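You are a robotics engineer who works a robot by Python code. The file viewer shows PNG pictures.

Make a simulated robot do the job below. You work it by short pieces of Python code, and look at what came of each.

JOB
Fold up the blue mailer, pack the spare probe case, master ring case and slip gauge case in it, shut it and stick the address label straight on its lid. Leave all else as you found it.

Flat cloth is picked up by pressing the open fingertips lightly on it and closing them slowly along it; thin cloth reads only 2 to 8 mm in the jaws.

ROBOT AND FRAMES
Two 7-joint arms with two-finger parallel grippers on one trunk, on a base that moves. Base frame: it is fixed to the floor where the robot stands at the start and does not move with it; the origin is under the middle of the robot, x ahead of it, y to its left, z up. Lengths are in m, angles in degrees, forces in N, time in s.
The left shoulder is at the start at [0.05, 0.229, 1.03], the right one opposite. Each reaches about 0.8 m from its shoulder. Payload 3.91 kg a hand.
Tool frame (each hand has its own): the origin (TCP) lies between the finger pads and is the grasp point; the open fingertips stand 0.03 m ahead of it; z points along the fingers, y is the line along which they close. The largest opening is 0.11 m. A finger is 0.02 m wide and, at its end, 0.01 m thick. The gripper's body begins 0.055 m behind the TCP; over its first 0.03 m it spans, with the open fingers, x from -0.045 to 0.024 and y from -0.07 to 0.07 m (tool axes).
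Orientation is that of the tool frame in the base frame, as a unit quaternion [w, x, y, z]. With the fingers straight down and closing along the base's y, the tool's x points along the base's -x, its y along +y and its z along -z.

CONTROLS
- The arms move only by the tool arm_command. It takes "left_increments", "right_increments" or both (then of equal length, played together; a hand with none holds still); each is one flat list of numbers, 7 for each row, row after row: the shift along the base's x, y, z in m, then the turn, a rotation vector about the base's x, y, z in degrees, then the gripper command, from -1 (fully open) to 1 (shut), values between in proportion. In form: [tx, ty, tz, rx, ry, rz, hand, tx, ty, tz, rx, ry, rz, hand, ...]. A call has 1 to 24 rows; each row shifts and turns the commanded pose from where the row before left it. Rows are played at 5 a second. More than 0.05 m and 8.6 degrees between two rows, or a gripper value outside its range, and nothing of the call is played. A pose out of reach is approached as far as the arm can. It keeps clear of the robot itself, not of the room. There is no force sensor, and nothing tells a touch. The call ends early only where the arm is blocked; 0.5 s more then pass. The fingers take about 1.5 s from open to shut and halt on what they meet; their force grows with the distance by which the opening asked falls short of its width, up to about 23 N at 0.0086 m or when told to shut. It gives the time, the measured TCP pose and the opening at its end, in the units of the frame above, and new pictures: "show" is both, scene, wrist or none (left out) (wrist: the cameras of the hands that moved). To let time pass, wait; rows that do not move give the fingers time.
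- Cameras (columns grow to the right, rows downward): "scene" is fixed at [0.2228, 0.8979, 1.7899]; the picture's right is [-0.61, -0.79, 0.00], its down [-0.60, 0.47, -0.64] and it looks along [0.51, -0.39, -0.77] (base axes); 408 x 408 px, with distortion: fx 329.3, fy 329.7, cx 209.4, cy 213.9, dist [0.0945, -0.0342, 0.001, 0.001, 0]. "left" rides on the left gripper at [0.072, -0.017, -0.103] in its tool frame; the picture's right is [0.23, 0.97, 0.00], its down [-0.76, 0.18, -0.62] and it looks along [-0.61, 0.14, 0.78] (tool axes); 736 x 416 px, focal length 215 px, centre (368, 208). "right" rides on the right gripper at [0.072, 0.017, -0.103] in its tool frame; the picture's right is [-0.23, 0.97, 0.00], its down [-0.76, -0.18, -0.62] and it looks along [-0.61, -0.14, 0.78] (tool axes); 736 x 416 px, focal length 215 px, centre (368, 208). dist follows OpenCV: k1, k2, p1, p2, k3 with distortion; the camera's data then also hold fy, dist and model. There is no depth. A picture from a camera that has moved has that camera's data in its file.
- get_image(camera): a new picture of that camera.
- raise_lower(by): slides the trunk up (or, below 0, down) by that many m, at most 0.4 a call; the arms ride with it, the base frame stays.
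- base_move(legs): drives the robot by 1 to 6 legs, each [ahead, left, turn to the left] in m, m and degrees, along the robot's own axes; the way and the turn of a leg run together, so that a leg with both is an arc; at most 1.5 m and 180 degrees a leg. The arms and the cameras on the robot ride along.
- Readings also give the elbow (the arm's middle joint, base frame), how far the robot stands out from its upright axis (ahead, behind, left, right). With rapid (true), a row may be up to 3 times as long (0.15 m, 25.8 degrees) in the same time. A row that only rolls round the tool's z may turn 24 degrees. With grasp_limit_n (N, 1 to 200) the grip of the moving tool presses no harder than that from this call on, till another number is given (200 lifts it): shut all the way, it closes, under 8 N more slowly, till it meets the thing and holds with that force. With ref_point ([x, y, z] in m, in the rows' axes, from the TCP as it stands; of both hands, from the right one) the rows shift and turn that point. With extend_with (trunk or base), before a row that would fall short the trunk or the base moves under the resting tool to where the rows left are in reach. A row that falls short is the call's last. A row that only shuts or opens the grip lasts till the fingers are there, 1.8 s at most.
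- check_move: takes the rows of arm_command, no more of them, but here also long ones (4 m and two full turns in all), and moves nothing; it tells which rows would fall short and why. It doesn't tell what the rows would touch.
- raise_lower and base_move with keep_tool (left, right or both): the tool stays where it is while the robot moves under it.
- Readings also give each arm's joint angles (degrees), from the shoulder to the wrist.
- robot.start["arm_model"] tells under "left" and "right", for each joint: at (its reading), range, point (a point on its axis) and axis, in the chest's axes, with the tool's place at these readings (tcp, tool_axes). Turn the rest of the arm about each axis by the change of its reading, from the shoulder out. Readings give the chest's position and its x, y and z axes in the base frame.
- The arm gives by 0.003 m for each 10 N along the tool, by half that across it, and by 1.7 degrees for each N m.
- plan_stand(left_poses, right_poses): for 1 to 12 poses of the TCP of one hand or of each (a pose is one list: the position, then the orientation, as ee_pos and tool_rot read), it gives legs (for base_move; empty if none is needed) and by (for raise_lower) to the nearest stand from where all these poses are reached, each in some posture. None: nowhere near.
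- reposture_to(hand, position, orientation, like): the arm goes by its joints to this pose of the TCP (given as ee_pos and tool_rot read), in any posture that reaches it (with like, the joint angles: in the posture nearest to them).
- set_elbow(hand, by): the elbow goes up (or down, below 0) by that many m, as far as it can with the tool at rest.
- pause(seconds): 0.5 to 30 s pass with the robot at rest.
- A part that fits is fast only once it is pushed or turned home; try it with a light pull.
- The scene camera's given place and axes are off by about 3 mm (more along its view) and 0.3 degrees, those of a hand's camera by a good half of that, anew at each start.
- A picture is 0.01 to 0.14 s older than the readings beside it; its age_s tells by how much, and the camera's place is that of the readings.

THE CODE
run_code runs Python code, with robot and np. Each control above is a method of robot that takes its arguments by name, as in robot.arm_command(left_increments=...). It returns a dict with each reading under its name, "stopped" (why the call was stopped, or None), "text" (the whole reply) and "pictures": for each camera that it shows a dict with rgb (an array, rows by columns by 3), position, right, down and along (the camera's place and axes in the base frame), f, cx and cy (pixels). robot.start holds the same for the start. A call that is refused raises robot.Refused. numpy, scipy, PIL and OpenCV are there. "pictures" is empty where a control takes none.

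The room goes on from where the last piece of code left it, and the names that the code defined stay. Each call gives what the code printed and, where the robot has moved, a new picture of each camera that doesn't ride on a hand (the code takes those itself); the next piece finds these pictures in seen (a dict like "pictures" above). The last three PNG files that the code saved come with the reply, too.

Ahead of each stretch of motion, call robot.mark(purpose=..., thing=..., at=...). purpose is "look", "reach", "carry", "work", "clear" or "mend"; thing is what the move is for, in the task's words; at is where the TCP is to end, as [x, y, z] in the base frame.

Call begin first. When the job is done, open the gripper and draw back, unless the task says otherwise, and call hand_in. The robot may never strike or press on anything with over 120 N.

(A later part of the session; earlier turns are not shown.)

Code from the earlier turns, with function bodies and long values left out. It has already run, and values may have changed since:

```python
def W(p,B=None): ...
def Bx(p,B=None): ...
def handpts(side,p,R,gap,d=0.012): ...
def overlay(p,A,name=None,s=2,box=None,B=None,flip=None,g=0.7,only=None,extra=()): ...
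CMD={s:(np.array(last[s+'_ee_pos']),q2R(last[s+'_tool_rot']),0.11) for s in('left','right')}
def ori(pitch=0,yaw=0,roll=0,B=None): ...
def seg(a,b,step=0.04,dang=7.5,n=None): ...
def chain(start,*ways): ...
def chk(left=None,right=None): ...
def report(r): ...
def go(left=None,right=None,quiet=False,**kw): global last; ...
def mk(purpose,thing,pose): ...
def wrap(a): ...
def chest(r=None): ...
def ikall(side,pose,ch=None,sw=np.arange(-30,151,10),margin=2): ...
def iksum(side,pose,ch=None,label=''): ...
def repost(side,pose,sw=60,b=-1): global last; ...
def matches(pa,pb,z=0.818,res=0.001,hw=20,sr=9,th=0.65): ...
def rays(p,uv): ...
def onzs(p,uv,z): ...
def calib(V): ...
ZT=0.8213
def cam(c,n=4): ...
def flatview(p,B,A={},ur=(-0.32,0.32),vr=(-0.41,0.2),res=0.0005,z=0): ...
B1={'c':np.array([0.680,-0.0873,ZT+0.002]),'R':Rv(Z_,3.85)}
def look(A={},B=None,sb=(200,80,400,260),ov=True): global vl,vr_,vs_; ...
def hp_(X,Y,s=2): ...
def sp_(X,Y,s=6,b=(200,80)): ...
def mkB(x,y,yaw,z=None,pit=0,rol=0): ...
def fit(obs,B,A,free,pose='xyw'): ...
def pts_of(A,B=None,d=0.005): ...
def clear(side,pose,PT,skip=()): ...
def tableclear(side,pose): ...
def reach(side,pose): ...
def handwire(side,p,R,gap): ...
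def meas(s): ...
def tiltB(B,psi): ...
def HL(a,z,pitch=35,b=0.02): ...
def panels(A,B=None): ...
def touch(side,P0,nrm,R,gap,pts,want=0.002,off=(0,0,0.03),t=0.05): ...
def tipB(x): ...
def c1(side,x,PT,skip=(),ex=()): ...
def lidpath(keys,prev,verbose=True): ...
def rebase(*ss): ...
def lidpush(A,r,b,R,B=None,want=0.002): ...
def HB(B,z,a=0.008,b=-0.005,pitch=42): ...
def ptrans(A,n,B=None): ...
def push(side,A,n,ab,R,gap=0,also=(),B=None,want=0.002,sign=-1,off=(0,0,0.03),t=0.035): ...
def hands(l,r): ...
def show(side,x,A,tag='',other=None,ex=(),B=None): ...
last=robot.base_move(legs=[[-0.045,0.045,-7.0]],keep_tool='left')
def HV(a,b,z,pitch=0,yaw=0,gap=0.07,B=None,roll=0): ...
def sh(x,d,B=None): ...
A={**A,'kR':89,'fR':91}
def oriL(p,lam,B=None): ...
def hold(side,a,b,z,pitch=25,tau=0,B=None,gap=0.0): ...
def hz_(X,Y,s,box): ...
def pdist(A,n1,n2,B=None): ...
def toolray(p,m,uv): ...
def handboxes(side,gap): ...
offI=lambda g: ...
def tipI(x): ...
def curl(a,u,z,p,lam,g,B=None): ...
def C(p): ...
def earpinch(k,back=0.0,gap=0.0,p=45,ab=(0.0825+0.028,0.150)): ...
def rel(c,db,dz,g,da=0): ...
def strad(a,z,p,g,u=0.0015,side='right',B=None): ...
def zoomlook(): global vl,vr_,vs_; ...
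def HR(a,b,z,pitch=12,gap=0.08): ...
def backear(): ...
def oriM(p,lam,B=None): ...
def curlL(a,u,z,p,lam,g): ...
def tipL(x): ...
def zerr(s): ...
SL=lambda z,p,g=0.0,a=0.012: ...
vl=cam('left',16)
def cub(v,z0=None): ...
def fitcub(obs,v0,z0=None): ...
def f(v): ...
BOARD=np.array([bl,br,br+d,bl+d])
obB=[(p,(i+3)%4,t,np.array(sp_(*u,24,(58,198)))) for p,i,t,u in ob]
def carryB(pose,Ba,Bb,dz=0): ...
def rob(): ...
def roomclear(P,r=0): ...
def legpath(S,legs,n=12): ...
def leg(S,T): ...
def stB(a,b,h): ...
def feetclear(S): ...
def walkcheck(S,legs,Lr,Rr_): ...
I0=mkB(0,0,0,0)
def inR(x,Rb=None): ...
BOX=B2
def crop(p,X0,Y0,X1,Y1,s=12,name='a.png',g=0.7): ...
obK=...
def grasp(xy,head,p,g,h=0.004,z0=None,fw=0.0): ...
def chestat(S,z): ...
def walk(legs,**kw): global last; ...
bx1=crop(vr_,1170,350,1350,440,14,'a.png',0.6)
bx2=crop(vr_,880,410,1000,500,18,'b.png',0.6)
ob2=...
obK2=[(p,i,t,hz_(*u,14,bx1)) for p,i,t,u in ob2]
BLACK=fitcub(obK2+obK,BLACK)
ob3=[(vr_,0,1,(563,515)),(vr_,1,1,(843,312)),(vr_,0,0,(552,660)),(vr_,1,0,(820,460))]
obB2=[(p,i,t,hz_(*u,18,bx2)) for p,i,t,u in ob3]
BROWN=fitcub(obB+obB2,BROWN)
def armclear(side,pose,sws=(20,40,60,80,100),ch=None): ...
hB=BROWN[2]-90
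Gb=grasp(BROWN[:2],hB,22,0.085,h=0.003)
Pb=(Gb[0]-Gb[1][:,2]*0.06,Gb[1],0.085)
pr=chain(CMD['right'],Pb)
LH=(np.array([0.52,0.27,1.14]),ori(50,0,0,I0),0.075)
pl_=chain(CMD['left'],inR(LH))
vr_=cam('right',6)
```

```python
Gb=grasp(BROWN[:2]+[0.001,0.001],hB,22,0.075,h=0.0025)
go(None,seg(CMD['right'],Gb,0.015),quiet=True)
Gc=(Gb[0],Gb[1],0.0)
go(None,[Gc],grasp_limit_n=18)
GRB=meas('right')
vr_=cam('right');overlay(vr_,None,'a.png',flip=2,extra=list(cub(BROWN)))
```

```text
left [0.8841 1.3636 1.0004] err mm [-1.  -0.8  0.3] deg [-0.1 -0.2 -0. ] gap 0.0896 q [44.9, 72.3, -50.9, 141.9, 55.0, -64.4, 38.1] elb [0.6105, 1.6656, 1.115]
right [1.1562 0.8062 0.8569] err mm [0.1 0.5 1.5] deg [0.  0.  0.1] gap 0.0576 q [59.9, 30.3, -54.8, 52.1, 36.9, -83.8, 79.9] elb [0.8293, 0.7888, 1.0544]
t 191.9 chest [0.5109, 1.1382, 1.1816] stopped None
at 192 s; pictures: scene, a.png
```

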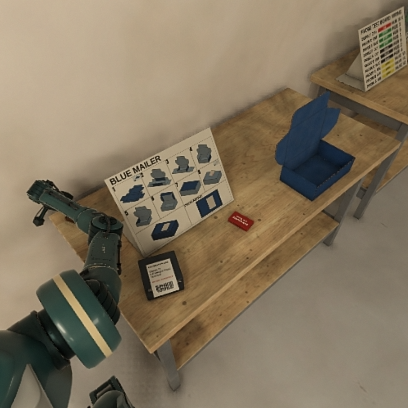

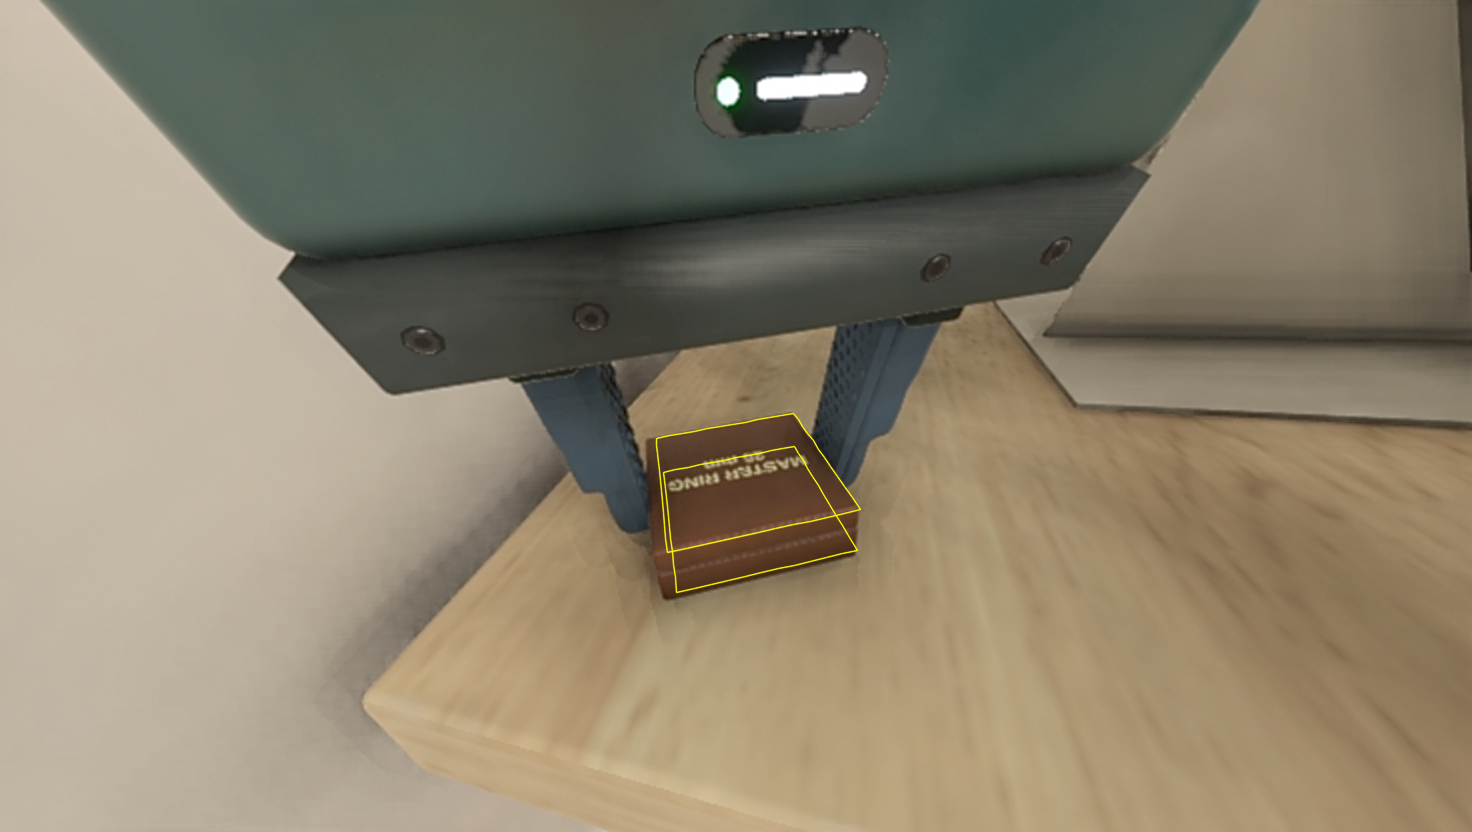

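```python
BRc=np.array([1.1605,0.7995,ZT])
RTr2=(np.array([0.41,-0.17,1.0]),ori(28,0,0,I0),0.0)
U1=(Gc[0]+[-0.004,0.004,0.03],Gc[1],0.0);U2=(Gc[0]+[-0.06,0.05,0.09],ori(23,hB+10,0,I0),0.0)
pr=chain(Gc,(U1,0.016),U2,inR(RTr2))
for x in pr: armclear('right',x,(60,80))
mk('carry','master ring case',inR(RTr2))
go(None,pr)
LH=(np.array([0.55,0.29,1.15]),ori(50,5,0,I0),0.09)
S0=np.array(last['robot x, y, heading'])
Sa=stB(-0.10,1.27,-45);Sb=stB(0.15,1.185,-100)
legs=[leg(S0,Sa),leg(Sa,Sb)];print(legs)
walkcheck(S0,legs,LH,RTr2)
for s in legpath(S0,legs,4): armclear('left',inR(LH,mkB(*s,0)),(30,40,50),chestat(s,1.18))
iksum('left',inR(LH))
```

```text
[0.533 0.861 0.047] rch 0.560 hand brd 0.111 wall 0.037  | sw60 m28 brd 0.07 wall 0.07 z 1.05 | sw80 m34 brd 0.06 wall 0.07 z 1.09
[0.531 0.863 0.062] rch 0.554 hand brd 0.112 wall 0.039  | sw60 m25 brd 0.07 wall 0.07 z 1.06 | sw80 m32 brd 0.06 wall 0.07 z 1.10
[0.514 0.88  0.082] rch 0.527 hand brd 0.112 wall 0.059  | sw60 m20 brd 0.07 wall 0.09 z 1.05 | sw80 m29 brd 0.07 wall 0.09 z 1.10
[0.496 0.896 0.102] rch 0.501 hand brd 0.116 wall 0.078  | sw60 m16 brd 0.08 wall 0.11 z 1.05 | sw80 m25 brd 0.08 wall 0.11 z 1.11
[0.478 0.913 0.122] rch 0.475 hand brd 0.122 wall 0.098  | sw60 m12 brd 0.09 wall 0.14 z 1.05 | sw80 m22 brd 0.09 wall 0.14 z 1.12
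[0.459 0.933 0.129] rch 0.446 hand brd 0.131 wall 0.122  | sw60 m11 brd 0.10 wall 0.16 z 1.05 | sw80 m22 brd 0.10 wall 0.16 z 1.12
[0.44  0.952 0.136] rch 0.418 hand brd 0.144 wall 0.147  | sw60 m10 brd 0.10 wall 0.19 z 1.05 | sw80 m22 brd 0.11 wall 0.19 z 1.12
[0.421 0.972 0.143] rch 0.391 hand brd 0.158 wall 0.172  | sw60 m9 brd 0.11 wall 0.22 z 1.04 | sw80 m21 brd 0.12 wall 0.22 z 1.12
[0.402 0.991 0.149] rch 0.366 hand brd 0.174 wall 0.194  | sw60 m9 brd 0.12 wall 0.24 z 1.04 | sw80 m21 brd 0.13 wall 0.24 z 1.12
[0.383 1.011 0.156] rch 0.342 hand brd 0.190 wall 0.216  | sw60 m8 brd 0.12 wall 0.27 z 1.04 | sw80 m21 brd 0.14 wall 0.27 z 1.12
[0.363 1.03  0.163] rch 0.319 hand brd 0.207 wall 0.237  | sw60 m8 brd 0.12 wall 0.29 z 1.04 | sw80 m19 brd 0.14 wall 0.29 z 1.12
[0.344 1.05  0.17 ] rch 0.298 hand brd 0.227 wall 0.257  | sw60 m7 brd 0.12 wall 0.31 z 1.04 | sw80 m14 brd 0.15 wall 0.31 z 1.12
[0.325 1.069 0.177] rch 0.279 hand brd 0.247 wall 0.277  | sw60 m7 brd 0.12 wall 0.33 z 1.04 | sw80 m10 brd 0.15 wall 0.33 z 1.13
left [0.8842 1.3636 1.0004] err mm [-0.9 -0.8  0.3] deg [-0.1 -0.2 -0. ] gap 0.0896 q [44.9, 72.3, -50.9, 141.9, 55.0, -64.4, 38.1] elb [0.6105, 1.6656, 1.115]
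right [0.9338 1.0008 1.0032] err mm [ 1.2 -0.6  3.2] deg [-0.1 -0.2  0. ] gap 0.0575 q [56.6, 45.5, -56.5, 133.1, 50.0, -103.3, 69.6] elb [0.7901, 0.7204, 1.0665]
t 195.0 chest [0.5111, 1.1383, 1.1818] stopped None
[[-0.026314498071338472, 0.026858456403279343, -45.44999999999999], [0.16240647386998175, 0.2212673735932587, -55.0]]
[-0.09  1.24] 0 feet 0.11  | left [0.46 1.53] board 0.71 disp 0.72 wall 0.13 | right [0.33 1.07] board 0.25 disp 0.26 wall 0.28
[-0.09  1.24] -9 feet 0.09  | left [0.5  1.45] board 0.63 disp 0.68 wall 0.10 | right [0.29 1.01] board 0.20 disp 0.21 wall 0.31
[-0.09  1.25] -18 feet 0.07  | left [0.52 1.36] board 0.55 disp 0.62 wall 0.07 | right [0.24 0.96] board 0.18 disp 0.17 wall 0.36
[-0.1   1.26] -27 feet 0.06  | left [0.52 1.27] board 0.47 disp 0.57 wall 0.05 | right [0.19 0.92] board 0.16 disp 0.12 wall 0.41
[-0.1   1.26] -36 feet 0.06  | left [0.52 1.17] board 0.38 disp 0.50 wall 0.06 | right [0.13 0.88] board 0.17 disp 0.08 wall 0.46
[-0.1   1.27] -45 feet 0.08  | left [0.49 1.09] board 0.29 disp 0.43 wall 0.07 | right [0.07 0.86] board 0.21 disp 0.07 wall 0.52
[-0.05  1.27] -56 feet 0.08  | left [0.5  0.98] board 0.20 disp 0.39 wall 0.06 | right [0.04 0.84] board 0.22 disp 0.07 wall 0.53
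[0.01 1.27] -67 feet 0.09  | left [0.49 0.87] board 0.11 disp 0.36 wall 0.07 | right [0.01 0.82] board 0.25 disp 0.07 wall 0.56
[0.06 1.25] -78 feet 0.09  | left [0.46 0.77] board 0.06 disp 0.32 wall 0.10 | right [-0.02  0.81] board 0.28 disp 0.08 wall 0.59
[0.11 1.22] -89 feet 0.08  | left [0.41 0.68] board 0.05 disp 0.30 wall 0.16 | right [-0.05  0.81] board 0.31 disp 0.10 wall 0.62
[0.15 1.18] -100 feet 0.02  | left [0.34 0.59] board 0.05 disp 0.28 wall 0.22 | right [-0.09  0.81] board 0.33 disp 0.12 wall 0.64
[0.462 1.53  0.327] rch 0.370 hand brd 0.707 wall 0.129  | sw30 m9 brd 0.72 wall 0.25 z 1.02 | sw40 m13 brd 0.72 wall 0.25 z 1.05 | sw50 m18 brd 0.72 wall 0.25 z 1.08
[0.503 1.424 0.327] rch 0.370 hand brd 0.615 wall 0.087  | sw30 m9 brd 0.65 wall 0.21 z 1.02 | sw40 m13 brd 0.65 wall 0.21 z 1.05 | sw50 m18 brd 0.65 wall 0.21 z 1.08
[0.522 1.312 0.327] rch 0.370 hand brd 0.511 wall 0.058  | sw30 m9 brd 0.57 wall 0.19 z 1.02 | sw40 m13 brd 0.57 wall 0.19 z 1.05 | sw50 m18 brd 0.57 wall 0.19 z 1.08
[0.519 1.197 0.327] rch 0.370 hand brd 0.402 wall 0.053  | sw30 m9 brd 0.48 wall 0.18 z 1.02 | sw40 m13 brd 0.48 wall 0.18 z 1.05 | sw50 m18 brd 0.48 wall 0.18 z 1.08
[0.494 1.086 0.327] rch 0.370 hand brd 0.288 wall 0.073  | sw30 m9 brd 0.40 wall 0.19 z 1.02 | sw40 m13 brd 0.40 wall 0.19 z 1.05 | sw50 m18 brd 0.40 wall 0.18 z 1.08
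[0.502 0.952 0.327] rch 0.370 hand brd 0.176 wall 0.062  | sw30 m9 brd 0.31 wall 0.13 z 1.02 | sw40 m13 brd 0.31 wall 0.11 z 1.05 | sw50 m18 brd 0.31 wall 0.09 z 1.08
[0.477 0.821 0.327] rch 0.370 hand brd 0.076 wall 0.086  | sw30 m9 brd 0.22 wall 0.09 z 1.02 | sw40 m13 brd 0.22 wall 0.06 z 1.05 | sw50 m18 brd 0.22 wall 0.04 z 1.08
[0.422 0.699 0.327] rch 0.370 hand brd 0.046 wall 0.142  | sw30 m9 brd 0.12 wall 0.07 z 1.02 | sw40 m13 brd 0.13 wall 0.04 z 1.05 | sw50 m18 brd 0.14 wall 0.01 z 1.08
[0.34  0.593 0.327] rch 0.370 hand brd 0.048 wall 0.217  | sw30 m9 brd 0.03 wall 0.09 z 1.02 | sw40 m13 brd 0.05 wall 0.06 z 1.05 | sw50 m18 brd 0.07 wall 0.03 z 1.08
 | q6+1 sw -30..140(16) best 70 [75, 59, -54, 113, -129, 84, -129] | q6-1 sw -30..140(20) best 70 [75, 59, -54, 113, 51, -84, 51] 
at 195 s; pictures: scene
```

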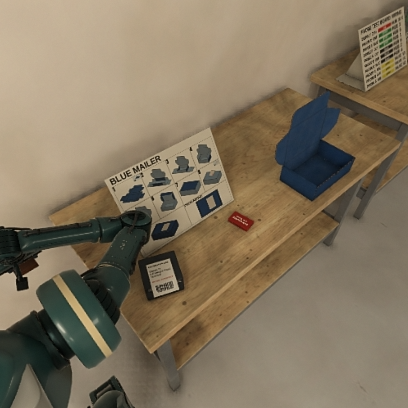

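```python
LH=(np.array([0.55,0.29,1.17]),ori(50,5,0,I0),0.09)
mk('reach','spare probe case',inR(LH))
repost('left',inR(LH),40)
S0=np.array(last['robot x, y, heading'])
Sa=stB(-0.13,1.28,-50);Sb=stB(0.15,1.19,-100)
legs=[leg(S0,Sa),leg(Sa,Sb)];print(legs)
Rb=rob();E=Bx(last['left_elbow'],Rb);Er=Bx(last['right_elbow'],Rb);Wl=Bx(meas('left')[0]-0.19*meas('left')[1][:,2],Rb)
for s in legpath(S0,legs,5):
    Bs=mkB(*s,0);print(s.round(2),{k:round(v,2) for k,v in roomclear(W(np.linspace(E,Wl,8),Bs),0.055).items()},{k:round(v,2) for k,v in roomclear(W([Er],Bs),0.06).items()})
walkcheck(S0,legs,LH,RTr2);print(last['stands out'])
```

```text
like [  57.   39.  -21.  112.   36. -103.   32.]
left [1.0371 1.4717 1.1715] err mm [-0.6  1.1  1.5] deg [0.2 0.  0.1] gap 0.0896 q [78.2, 57.9, -54.3, 112.0, 53.0, -85.5, 49.9] elb [0.7035, 1.6362, 1.1575]
right [0.9342 1.0017 1.0029] err mm [1.6 0.3 2.9] deg [-0.  -0.   0.1] gap 0.0575 q [57.3, 46.1, -57.6, 133.0, 50.2, -102.4, 70.2] elb [0.7873, 0.7141, 1.0698]
t 196.8 chest [0.5093, 1.1385, 1.1846] stopped None
[[-0.060098768043348814, 0.02223625019170751, -50.44999999999999], [0.1645753066565336, 0.2551860901929437, -50.0]]
[0.51 1.14 4.3 ] {'board': np.float64(0.73), 'disp': np.float64(0.76), 'wall': np.float64(0.25)} {'board': np.float64(0.12), 'disp': np.float64(0.11), 'wall': np.float64(0.4)}
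[ 0.5   1.14 -5.79] {'board': np.float64(0.66), 'disp': np.float64(0.71), 'wall': np.float64(0.22)} {'board': np.float64(0.2), 'disp': np.float64(0.11), 'wall': np.float64(0.5)}
[  0.49   1.15 -15.88] {'board': np.float64(0.59), 'disp': np.float64(0.66), 'wall': np.float64(0.2)} {'board': np.float64(0.28), 'disp': np.float64(0.12), 'wall': np.float64(0.59)}
[  0.48   1.16 -25.97] {'board': np.float64(0.52), 'disp': np.float64(0.6), 'wall': np.float64(0.2)} {'board': np.float64(0.37), 'disp': np.float64(0.16), 'wall': np.float64(0.69)}
[  0.47   1.17 -36.06] {'board': np.float64(0.45), 'disp': np.float64(0.55), 'wall': np.float64(0.21)} {'board': np.float64(0.45), 'disp': np.float64(0.23), 'wall': np.float64(0.79)}
[  0.46   1.18 -46.15] {'board': np.float64(0.39), 'disp': np.float64(0.49), 'wall': np.float64(0.18)} {'board': np.float64(0.53), 'disp': np.float64(0.31), 'wall': np.float64(0.88)}
[  0.52   1.19 -56.15] {'board': np.float64(0.32), 'disp': np.float64(0.46), 'wall': np.float64(0.11)} {'board': np.float64(0.55), 'disp': np.float64(0.33), 'wall': np.float64(0.9)}
[  0.59   1.18 -66.15] {'board': np.float64(0.26), 'disp': np.float64(0.43), 'wall': np.float64(0.05)} {'board': np.float64(0.57), 'disp': np.float64(0.35), 'wall': np.float64(0.91)}
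[  0.64   1.17 -76.15] {'board': np.float64(0.2), 'disp': np.float64(0.41), 'wall': np.float64(0.01)} {'board': np.float64(0.59), 'disp': np.float64(0.37), 'wall': np.float64(0.91)}
[  0.7    1.14 -86.15] {'board': np.float64(0.16), 'disp': np.float64(0.39), 'wall': np.float64(-0.01)} {'board': np.float64(0.59), 'disp': np.float64(0.38), 'wall': np.float64(0.91)}
[  0.75   1.11 -96.15] {'board': np.float64(0.12), 'disp': np.float64(0.38), 'wall': np.float64(-0.01)} {'board': np.float64(0.6), 'disp': np.float64(0.39), 'wall': np.float64(0.9)}
[-0.09  1.24] 0 feet 0.11  | left [0.46 1.53] board 0.71 disp 0.73 wall 0.13 | right [0.33 1.07] board 0.25 disp 0.26 wall 0.28
[-0.1   1.24] -10 feet 0.09  | left [0.49 1.44] board 0.63 disp 0.67 wall 0.10 | right [0.28 1.01] board 0.20 disp 0.21 wall 0.32
[-0.11  1.25] -20 feet 0.07  | left [0.51 1.34] board 0.53 disp 0.61 wall 0.08 | right [0.22 0.95] board 0.18 disp 0.16 wall 0.38
[-0.12  1.26] -30 feet 0.06  | left [0.5  1.24] board 0.44 disp 0.55 wall 0.07 | right [0.15 0.91] board 0.17 disp 0.10 wall 0.44
[-0.12  1.27] -40 feet 0.08  | left [0.48 1.14] board 0.34 disp 0.47 wall 0.09 | right [0.08 0.87] board 0.21 disp 0.07 wall 0.51
[-0.13  1.28] -50 feet 0.13  | left [0.45 1.05] board 0.24 disp 0.39 wall 0.12 | right [0.   0.86] board 0.26 disp 0.08 wall 0.58
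[-0.07  1.28] -60 feet 0.12  | left [0.46 0.95] board 0.16 disp 0.36 wall 0.11 | right [-0.01  0.84] board 0.27 disp 0.08 wall 0.59
[-0.01  1.27] -70 feet 0.12  | left [0.45 0.86] board 0.09 disp 0.34 wall 0.11 | right [-0.03  0.83] board 0.29 disp 0.09 wall 0.60
[0.05 1.26] -80 feet 0.11  | left [0.43 0.76] board 0.07 disp 0.32 wall 0.13 | right [-0.05  0.82] board 0.30 disp 0.10 wall 0.61
[0.1  1.23] -90 feet 0.09  | left [0.39 0.68] board 0.07 disp 0.30 wall 0.17 | right [-0.07  0.82] board 0.32 disp 0.11 wall 0.63
[0.15 1.19] -100 feet 0.03  | left [0.34 0.6 ] board 0.07 disp 0.30 wall 0.22 | right [-0.09  0.82] board 0.33 disp 0.12 wall 0.64
[0.584, 0.295, 0.555, 0.51]
at 197 s; pictures: scene
```

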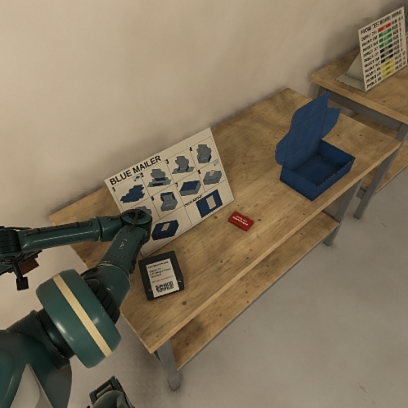

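```python
last=robot.set_elbow(hand='left',by=-0.12);report(last)
Rb=rob();E=Bx(last['left_elbow'],Rb);Wl=Bx(meas('left')[0]-0.19*meas('left')[1][:,2],Rb)
for s in legpath(S0,legs,5):
    Bs=mkB(*s,0);print(s.round(2),{k:round(float(v),2) for k,v in roomclear(W(np.linspace(E,Wl,8),Bs),0.055).items()})
print(last['stands out'])
```

```text
left [1.0371 1.4712 1.1712] err mm [-0.6  0.6  1.2] deg [ 0.1  0.1 -0.3] gap 0.0896 q [54.0, 31.1, -13.4, 111.9, 28.7, -107.2, 25.1] elb [0.7604, 1.5407, 1.0372]
right [0.9342 1.0018 1.003 ] err mm [1.6 0.4 3. ] deg [-0.  -0.   0.1] gap 0.0575 q [57.5, 46.0, -57.4, 133.1, 50.5, -102.6, 70.2] elb [0.7873, 0.7178, 1.0686]
t 198.4 chest [0.5096, 1.1382, 1.1817] stopped None
[0.51 1.14 4.3 ] {'board': 0.73, 'disp': 0.73, 'wall': 0.25}
[ 0.5   1.14 -5.79] {'board': 0.66, 'disp': 0.69, 'wall': 0.22}
[  0.49   1.15 -15.88] {'board': 0.59, 'disp': 0.64, 'wall': 0.2}
[  0.48   1.16 -25.97] {'board': 0.52, 'disp': 0.59, 'wall': 0.2}
[  0.47   1.17 -36.06] {'board': 0.45, 'disp': 0.53, 'wall': 0.21}
[  0.46   1.18 -46.15] {'board': 0.39, 'disp': 0.47, 'wall': 0.23}
[  0.52   1.19 -56.15] {'board': 0.32, 'disp': 0.43, 'wall': 0.17}
[  0.59   1.18 -66.15] {'board': 0.25, 'disp': 0.38, 'wall': 0.13}
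[  0.64   1.17 -76.15] {'board': 0.18, 'disp': 0.34, 'wall': 0.1}
[  0.7    1.14 -86.15] {'board': 0.11, 'disp': 0.31, 'wall': 0.09}
[  0.75   1.11 -96.15] {'board': 0.04, 'disp': 0.28, 'wall': 0.09}
[0.583, 0.295, 0.454, 0.51]
at 198 s; pictures: scene
```

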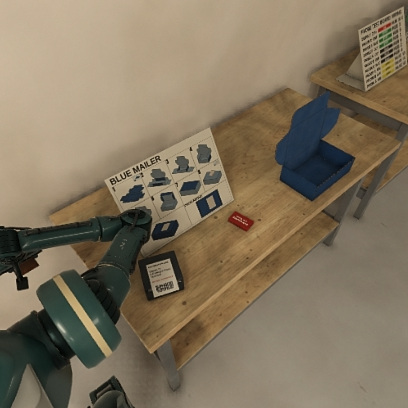

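```python
Sb=stB(0.17,1.185,-98);legs=[leg(S0,Sa),leg(Sa,Sb)]
walk(legs)
look(A,BOX,sb=(0,150,220,408),ov=False)
overlay(vl,None,'b.png',flip=2,extra=list(cub(BLACK))+[BOARD])
```

```text
left [1.0156 0.526  1.1697] err mm [0. 0. 0.] deg [0. 0. 0.] gap 0.0896 q [54.1, 31.3, -13.6, 111.8, 28.7, -107.2, 25.3] elb [1.1333, 0.7922, 1.0413]
right [0.5694 0.706  1.0021] err mm [0. 0. 0.] deg [0. 0. 0.] gap 0.0575 q [57.5, 46.0, -57.4, 133.1, 50.5, -102.6, 70.2] elb [0.3149, 0.8938, 1.0701]
t 203.6 chest [0.773, 1.1008, 1.1817] stopped None
stand [  0.7715   1.1023 -94.9   ] [0.171 1.181] -98.8 feet 0.019 [0.584, 0.295, 0.455, 0.51]
at 204 s; pictures: scene, a.png, c.png, b.png
```

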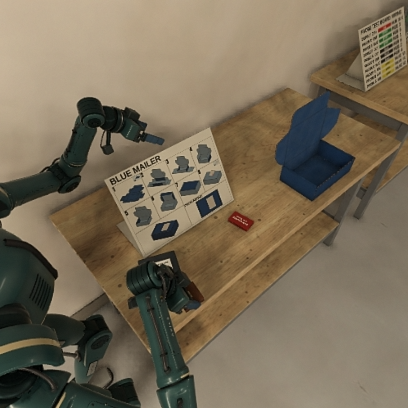

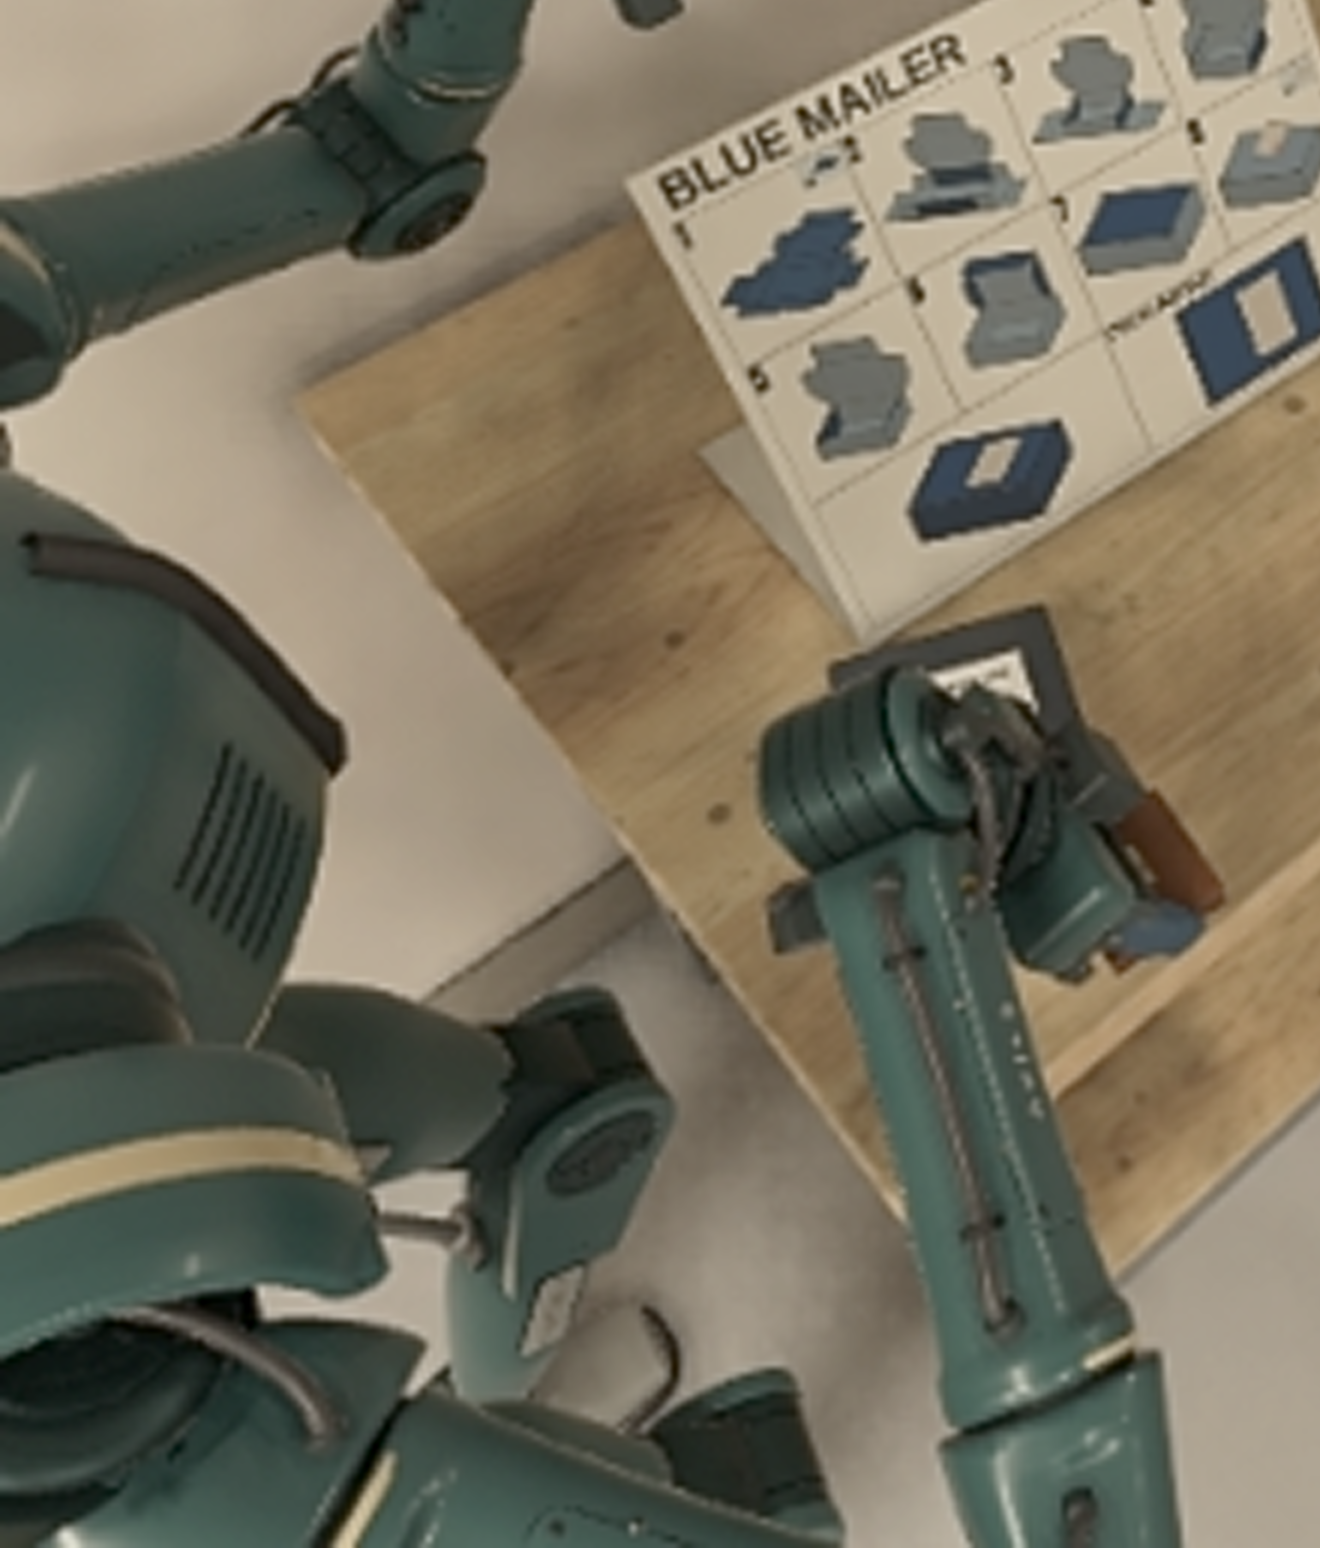

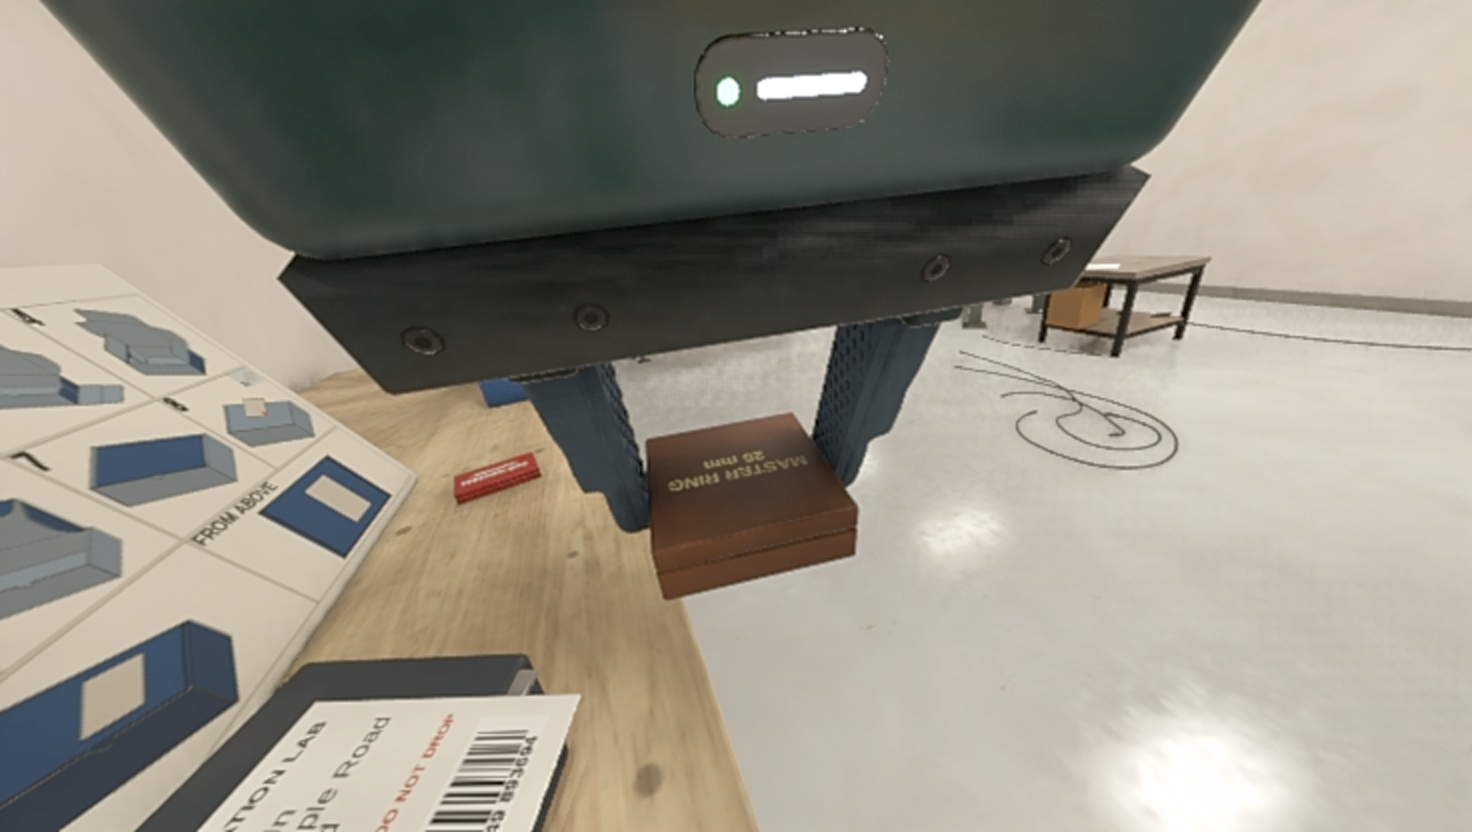

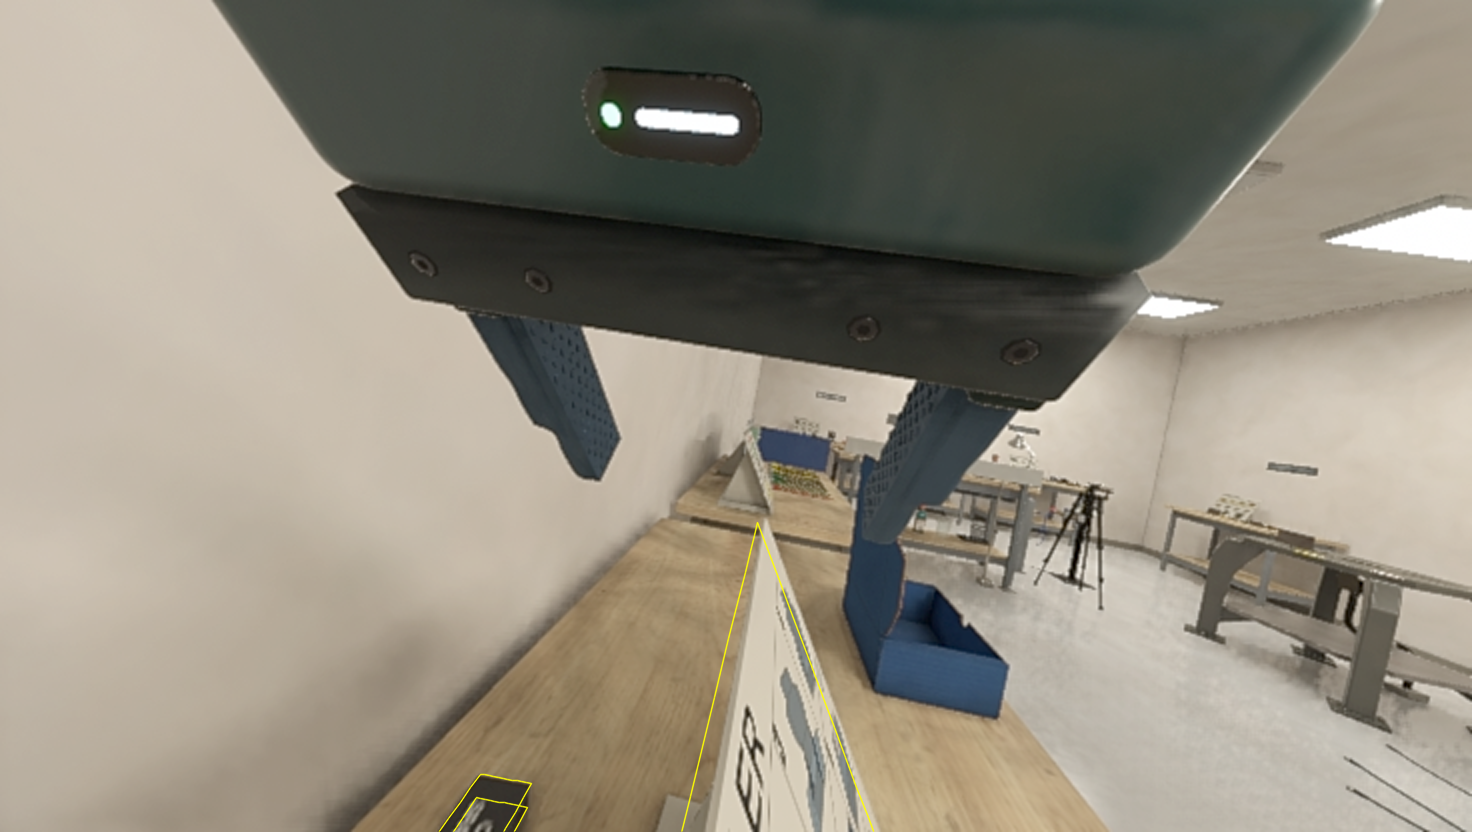

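```python
keepLab1=cam('right',8)
hK=BLACK[2]-90
Gk=grasp(BLACK[:2],hK,22,0.07,h=0.003,fw=-0.012)
Pk=(Gk[0]-Gk[1][:,2]*0.07,Gk[1],0.075)
P1=(W([0.49,0.47,0.28],B1),ori(40,-89,0,B1),0.08)
pl_=chain(CMD['left'],P1,Pk)
for x in pl_+[Gk]: armclear('left',x,(30,50,70))
chk(pl_+[Gk],None)
```

```text
[0.399 0.566 0.333] rch 0.401 hand brd 0.053 wall 0.162  | sw30 m11 brd 0.06 wall 0.05 z 1.04 | sw50 m20 brd 0.11 wall -0.01 z 1.09 | sw70 m33 brd 0.14 wall -0.05 z 1.16
[0.422 0.542 0.32 ] rch 0.428 hand brd 0.038 wall 0.140  | sw30 m14 brd 0.07 wall 0.05 z 1.05 | sw50 m24 brd 0.11 wall -0.01 z 1.09 | sw70 m35 brd 0.14 wall -0.04 z 1.16
[0.444 0.518 0.307] rch 0.456 hand brd 0.036 wall 0.119  | sw30 m18 brd 0.08 wall 0.05 z 1.05 | sw50 m27 brd 0.12 wall -0.01 z 1.10 | sw70 m38 brd 0.14 wall -0.04 z 1.16
[0.467 0.494 0.293] rch 0.485 hand brd 0.053 wall 0.098  | sw30 m22 brd 0.09 wall 0.04 z 1.06 | sw50 m30 brd 0.12 wall -0.00 z 1.10 | sw70 m40 brd 0.15 wall -0.03 z 1.16
[0.49 0.47 0.28] rch 0.516 hand brd 0.073 wall 0.075  | sw30 m25 brd 0.09 wall 0.05 z 1.08 | sw50 m33 brd 0.13 wall 0.00 z 1.11 | sw70 m43 brd 0.15 wall -0.02 z 1.16
[0.496 0.477 0.243] rch 0.516 hand brd 0.071 wall 0.069  | sw30 m25 brd 0.09 wall 0.04 z 1.06 | sw50 m33 brd 0.12 wall 0.00 z 1.10 | sw70 m42 brd 0.13 wall -0.02 z 1.15
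[0.502 0.483 0.207] rch 0.519 hand brd 0.071 wall 0.063  | sw30 m25 brd 0.09 wall 0.04 z 1.05 | sw50 m33 brd 0.11 wall 0.00 z 1.08 | sw70 m42 brd 0.12 wall -0.02 z 1.13
[0.508 0.49  0.17 ] rch 0.525 hand brd 0.073 wall 0.057  | sw30 m26 brd 0.09 wall 0.05 z 1.03 | sw50 m33 brd 0.10 wall 0.00 z 1.07 | sw70 m42 brd 0.10 wall -0.02 z 1.12
[0.514 0.496 0.134] rch 0.532 hand brd 0.074 wall 0.051  | sw30 m26 brd 0.08 wall 0.05 z 1.02 | sw50 m33 brd 0.10 wall 0.01 z 1.06 | sw70 m42 brd 0.10 wall -0.02 z 1.10
[0.52  0.503 0.097] rch 0.541 hand brd 0.075 wall 0.045  | sw30 m28 brd 0.08 wall 0.05 z 1.02 | sw50 m34 brd 0.09 wall 0.01 z 1.05 | sw70 m43 brd 0.09 wall -0.01 z 1.09
[0.521 0.477 0.033] rch 0.580 hand brd 0.070 wall 0.044  | sw30 m42 brd 0.07 wall 0.05 z 1.03 | sw50 m42 brd 0.09 wall 0.05 z 1.05 | sw70 m42 brd 0.09 wall 0.03 z 1.07
every row is in reach
at 204 s; pictures: scene
```

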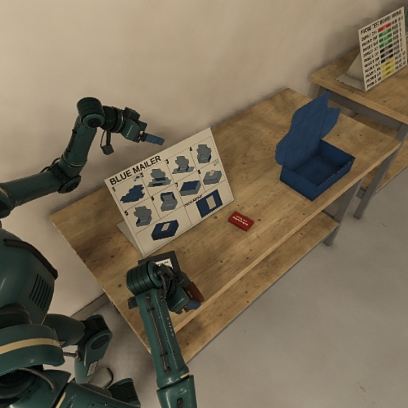

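```python
P0=(W([0.41,0.42,0.335],B1),ori(45,-92,0,B1),0.085)
P1=(W([0.485,0.405,0.275],B1),ori(38,-89,0,B1),0.08)
Pk=(Gk[0]+[0,-0.008,0.07],Gk[1],0.075)
P2=(W([0.51,0.44,0.18],B1),ori(29,-87,0,B1),0.075)
pl_=chain(CMD['left'],(P0,0.045),P1,P2,Pk)
for x in pl_+[Gk]: armclear('left',x,(30,50,70))
chk(pl_+[Gk],None)
```

```text
[0.385 0.547 0.344] rch 0.419 hand brd 0.068 wall 0.175  | sw30 m13 brd 0.05 wall 0.07 z 1.05 | sw50 m22 brd 0.10 wall 0.01 z 1.10 | sw70 m33 brd 0.14 wall -0.03 z 1.17
[0.393 0.505 0.341] rch 0.463 hand brd 0.061 wall 0.167  | sw30 m18 brd 0.06 wall 0.07 z 1.07 | sw50 m27 brd 0.10 wall 0.02 z 1.11 | sw70 m37 brd 0.14 wall -0.01 z 1.17
[0.402 0.462 0.338] rch 0.507 hand brd 0.056 wall 0.160  | sw30 m25 brd 0.06 wall 0.08 z 1.09 | sw50 m32 brd 0.10 wall 0.04 z 1.13 | sw70 m41 brd 0.14 wall 0.01 z 1.18
[0.41  0.42  0.335] rch 0.552 hand brd 0.053 wall 0.152  | sw30 m32 brd 0.06 wall 0.10 z 1.13 | sw50 m38 brd 0.10 wall 0.07 z 1.16 | sw70 m46 brd 0.13 wall 0.04 z 1.19
[0.435 0.415 0.315] rch 0.561 hand brd 0.039 wall 0.128  | sw30 m33 brd 0.06 wall 0.09 z 1.13 | sw50 m39 brd 0.10 wall 0.06 z 1.15 | sw70 m46 brd 0.13 wall 0.04 z 1.19
[0.46  0.41  0.295] rch 0.571 hand brd 0.049 wall 0.105  | sw30 m35 brd 0.07 wall 0.09 z 1.13 | sw50 m40 brd 0.10 wall 0.06 z 1.15 | sw70 m47 brd 0.13 wall 0.04 z 1.19
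[0.485 0.405 0.275] rch 0.583 hand brd 0.069 wall 0.080  | sw30 m37 brd 0.07 wall 0.09 z 1.14 | sw50 m40 brd 0.10 wall 0.06 z 1.16 | sw70 m40 brd 0.13 wall 0.05 z 1.18
[0.493 0.417 0.243] rch 0.579 hand brd 0.071 wall 0.072  | sw30 m36 brd 0.07 wall 0.08 z 1.12 | sw50 m41 brd 0.10 wall 0.05 z 1.14 | sw70 m43 brd 0.13 wall 0.04 z 1.17
[0.502 0.428 0.212] rch 0.575 hand brd 0.074 wall 0.064  | sw30 m34 brd 0.07 wall 0.07 z 1.10 | sw50 m40 brd 0.10 wall 0.05 z 1.12 | sw70 m45 brd 0.12 wall 0.03 z 1.15
[0.51 0.44 0.18] rch 0.574 hand brd 0.078 wall 0.055  | sw30 m34 brd 0.07 wall 0.06 z 1.08 | sw50 m39 brd 0.10 wall 0.04 z 1.11 | sw70 m45 brd 0.11 wall 0.02 z 1.14
[0.514 0.45  0.154] rch 0.573 hand brd 0.078 wall 0.052  | sw30 m33 brd 0.07 wall 0.06 z 1.07 | sw50 m38 brd 0.10 wall 0.04 z 1.10 | sw70 m45 brd 0.10 wall 0.02 z 1.13
[0.517 0.459 0.128] rch 0.573 hand brd 0.078 wall 0.048  | sw30 m33 brd 0.07 wall 0.06 z 1.06 | sw50 m38 brd 0.10 wall 0.04 z 1.08 | sw70 m45 brd 0.10 wall 0.02 z 1.12
[0.521 0.469 0.103] rch 0.574 hand brd 0.078 wall 0.044  | sw30 m33 brd 0.07 wall 0.05 z 1.05 | sw50 m38 brd 0.10 wall 0.04 z 1.07 | sw70 m45 brd 0.10 wall 0.02 z 1.11
[0.521 0.477 0.033] rch 0.580 hand brd 0.070 wall 0.044  | sw30 m42 brd 0.07 wall 0.05 z 1.03 | sw50 m42 brd 0.09 wall 0.05 z 1.05 | sw70 m42 brd 0.09 wall 0.03 z 1.07
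every row is in reach
at 204 s; pictures: scene
```

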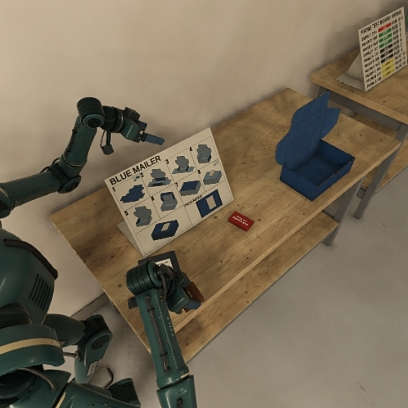

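```python
mk('reach','spare probe case',Gk)
go(pl_,None)
print(Bx(last['left_elbow'],B1))
vl=cam('left',6);overlay(vl,None,'a.png',flip=2,extra=list(cub(BLACK)))
```

```text
left [1.1683 0.4168 0.9251] err mm [ 0.2  1.5 -0.8] deg [-0.1 -0.1  0.2] gap 0.0747 q [56.8, 30.4, -16.0, 48.1, 29.4, -80.9, 2.9] elb [1.1263, 0.7793, 1.0511]
right [0.5696 0.7058 1.0026] err mm [ 0.2 -0.2  0.5] deg [0. 0. 0.] gap 0.0575 q [57.5, 46.0, -57.4, 133.1, 50.5, -102.6, 70.2] elb [0.3149, 0.8938, 1.0701]
t 206.7 chest [0.7722, 1.1014, 1.1818] stopped None
[0.50348034 0.83467766 0.2278    ]
at 207 s; pictures: scene, a.png
```

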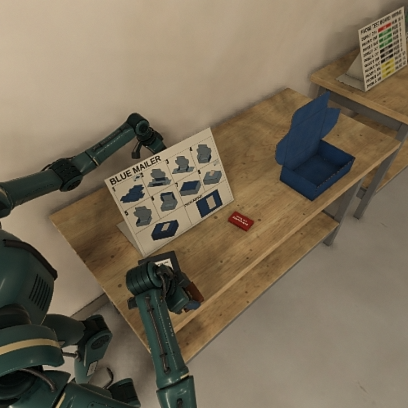

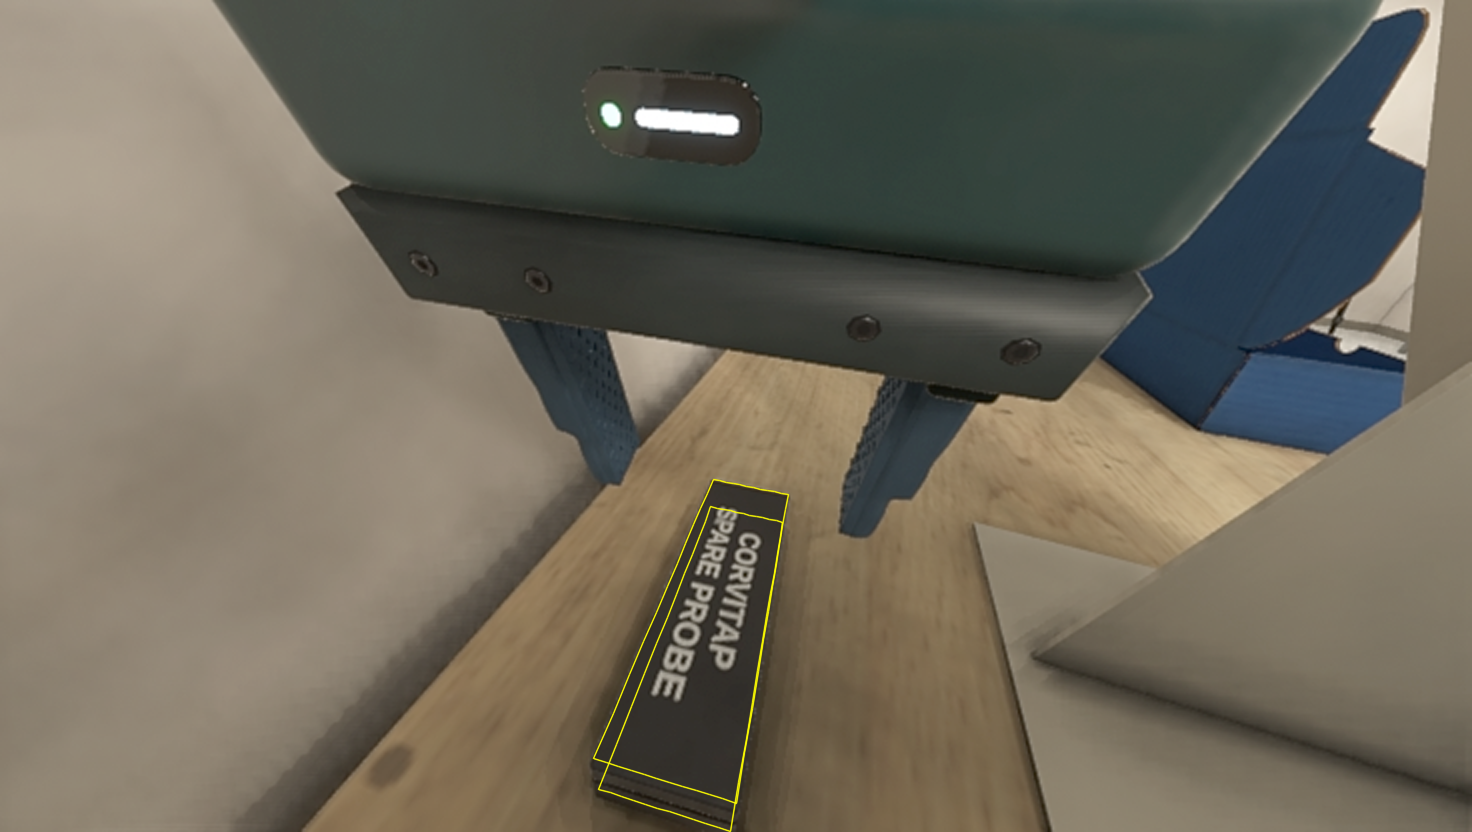

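```python
Gk=grasp(BLACK[:2]+[0.0005,0],hK,22,0.064,h=0.004,fw=-0.004)
armclear('left',Gk,(30,))
go(seg(CMD['left'],Gk,0.018),None,quiet=True)
Gkc=(Gk[0],Gk[1],0.0)
go([Gkc],None,grasp_limit_n=22)
GLK=meas('left')
vl=cam('left');overlay(vl,None,'a.png',flip=2,extra=list(cub(BLACK)))
```

```text
[0.522 0.469 0.034] rch 0.589 hand brd 0.071 wall 0.043  | sw30 m36 brd 0.06 wall 0.05 z 1.04
left [1.1715 0.4174 0.8549] err mm [ 1.9  2.  -2. ] deg [ 0.  -0.1  0.1] gap 0.0449 q [54.1, 28.0, -15.9, 39.4, 29.0, -70.7, 0.4] elb [1.1162, 0.785, 1.0344]
right [0.5697 0.7058 1.0026] err mm [ 0.3 -0.2  0.5] deg [0. 0. 0.] gap 0.0575 q [57.5, 46.0, -57.4, 133.1, 50.5, -102.6, 70.2] elb [0.3149, 0.8938, 1.0701]
t 209.6 chest [0.7723, 1.1015, 1.1818] stopped None
at 210 s; pictures: scene, a.png
```

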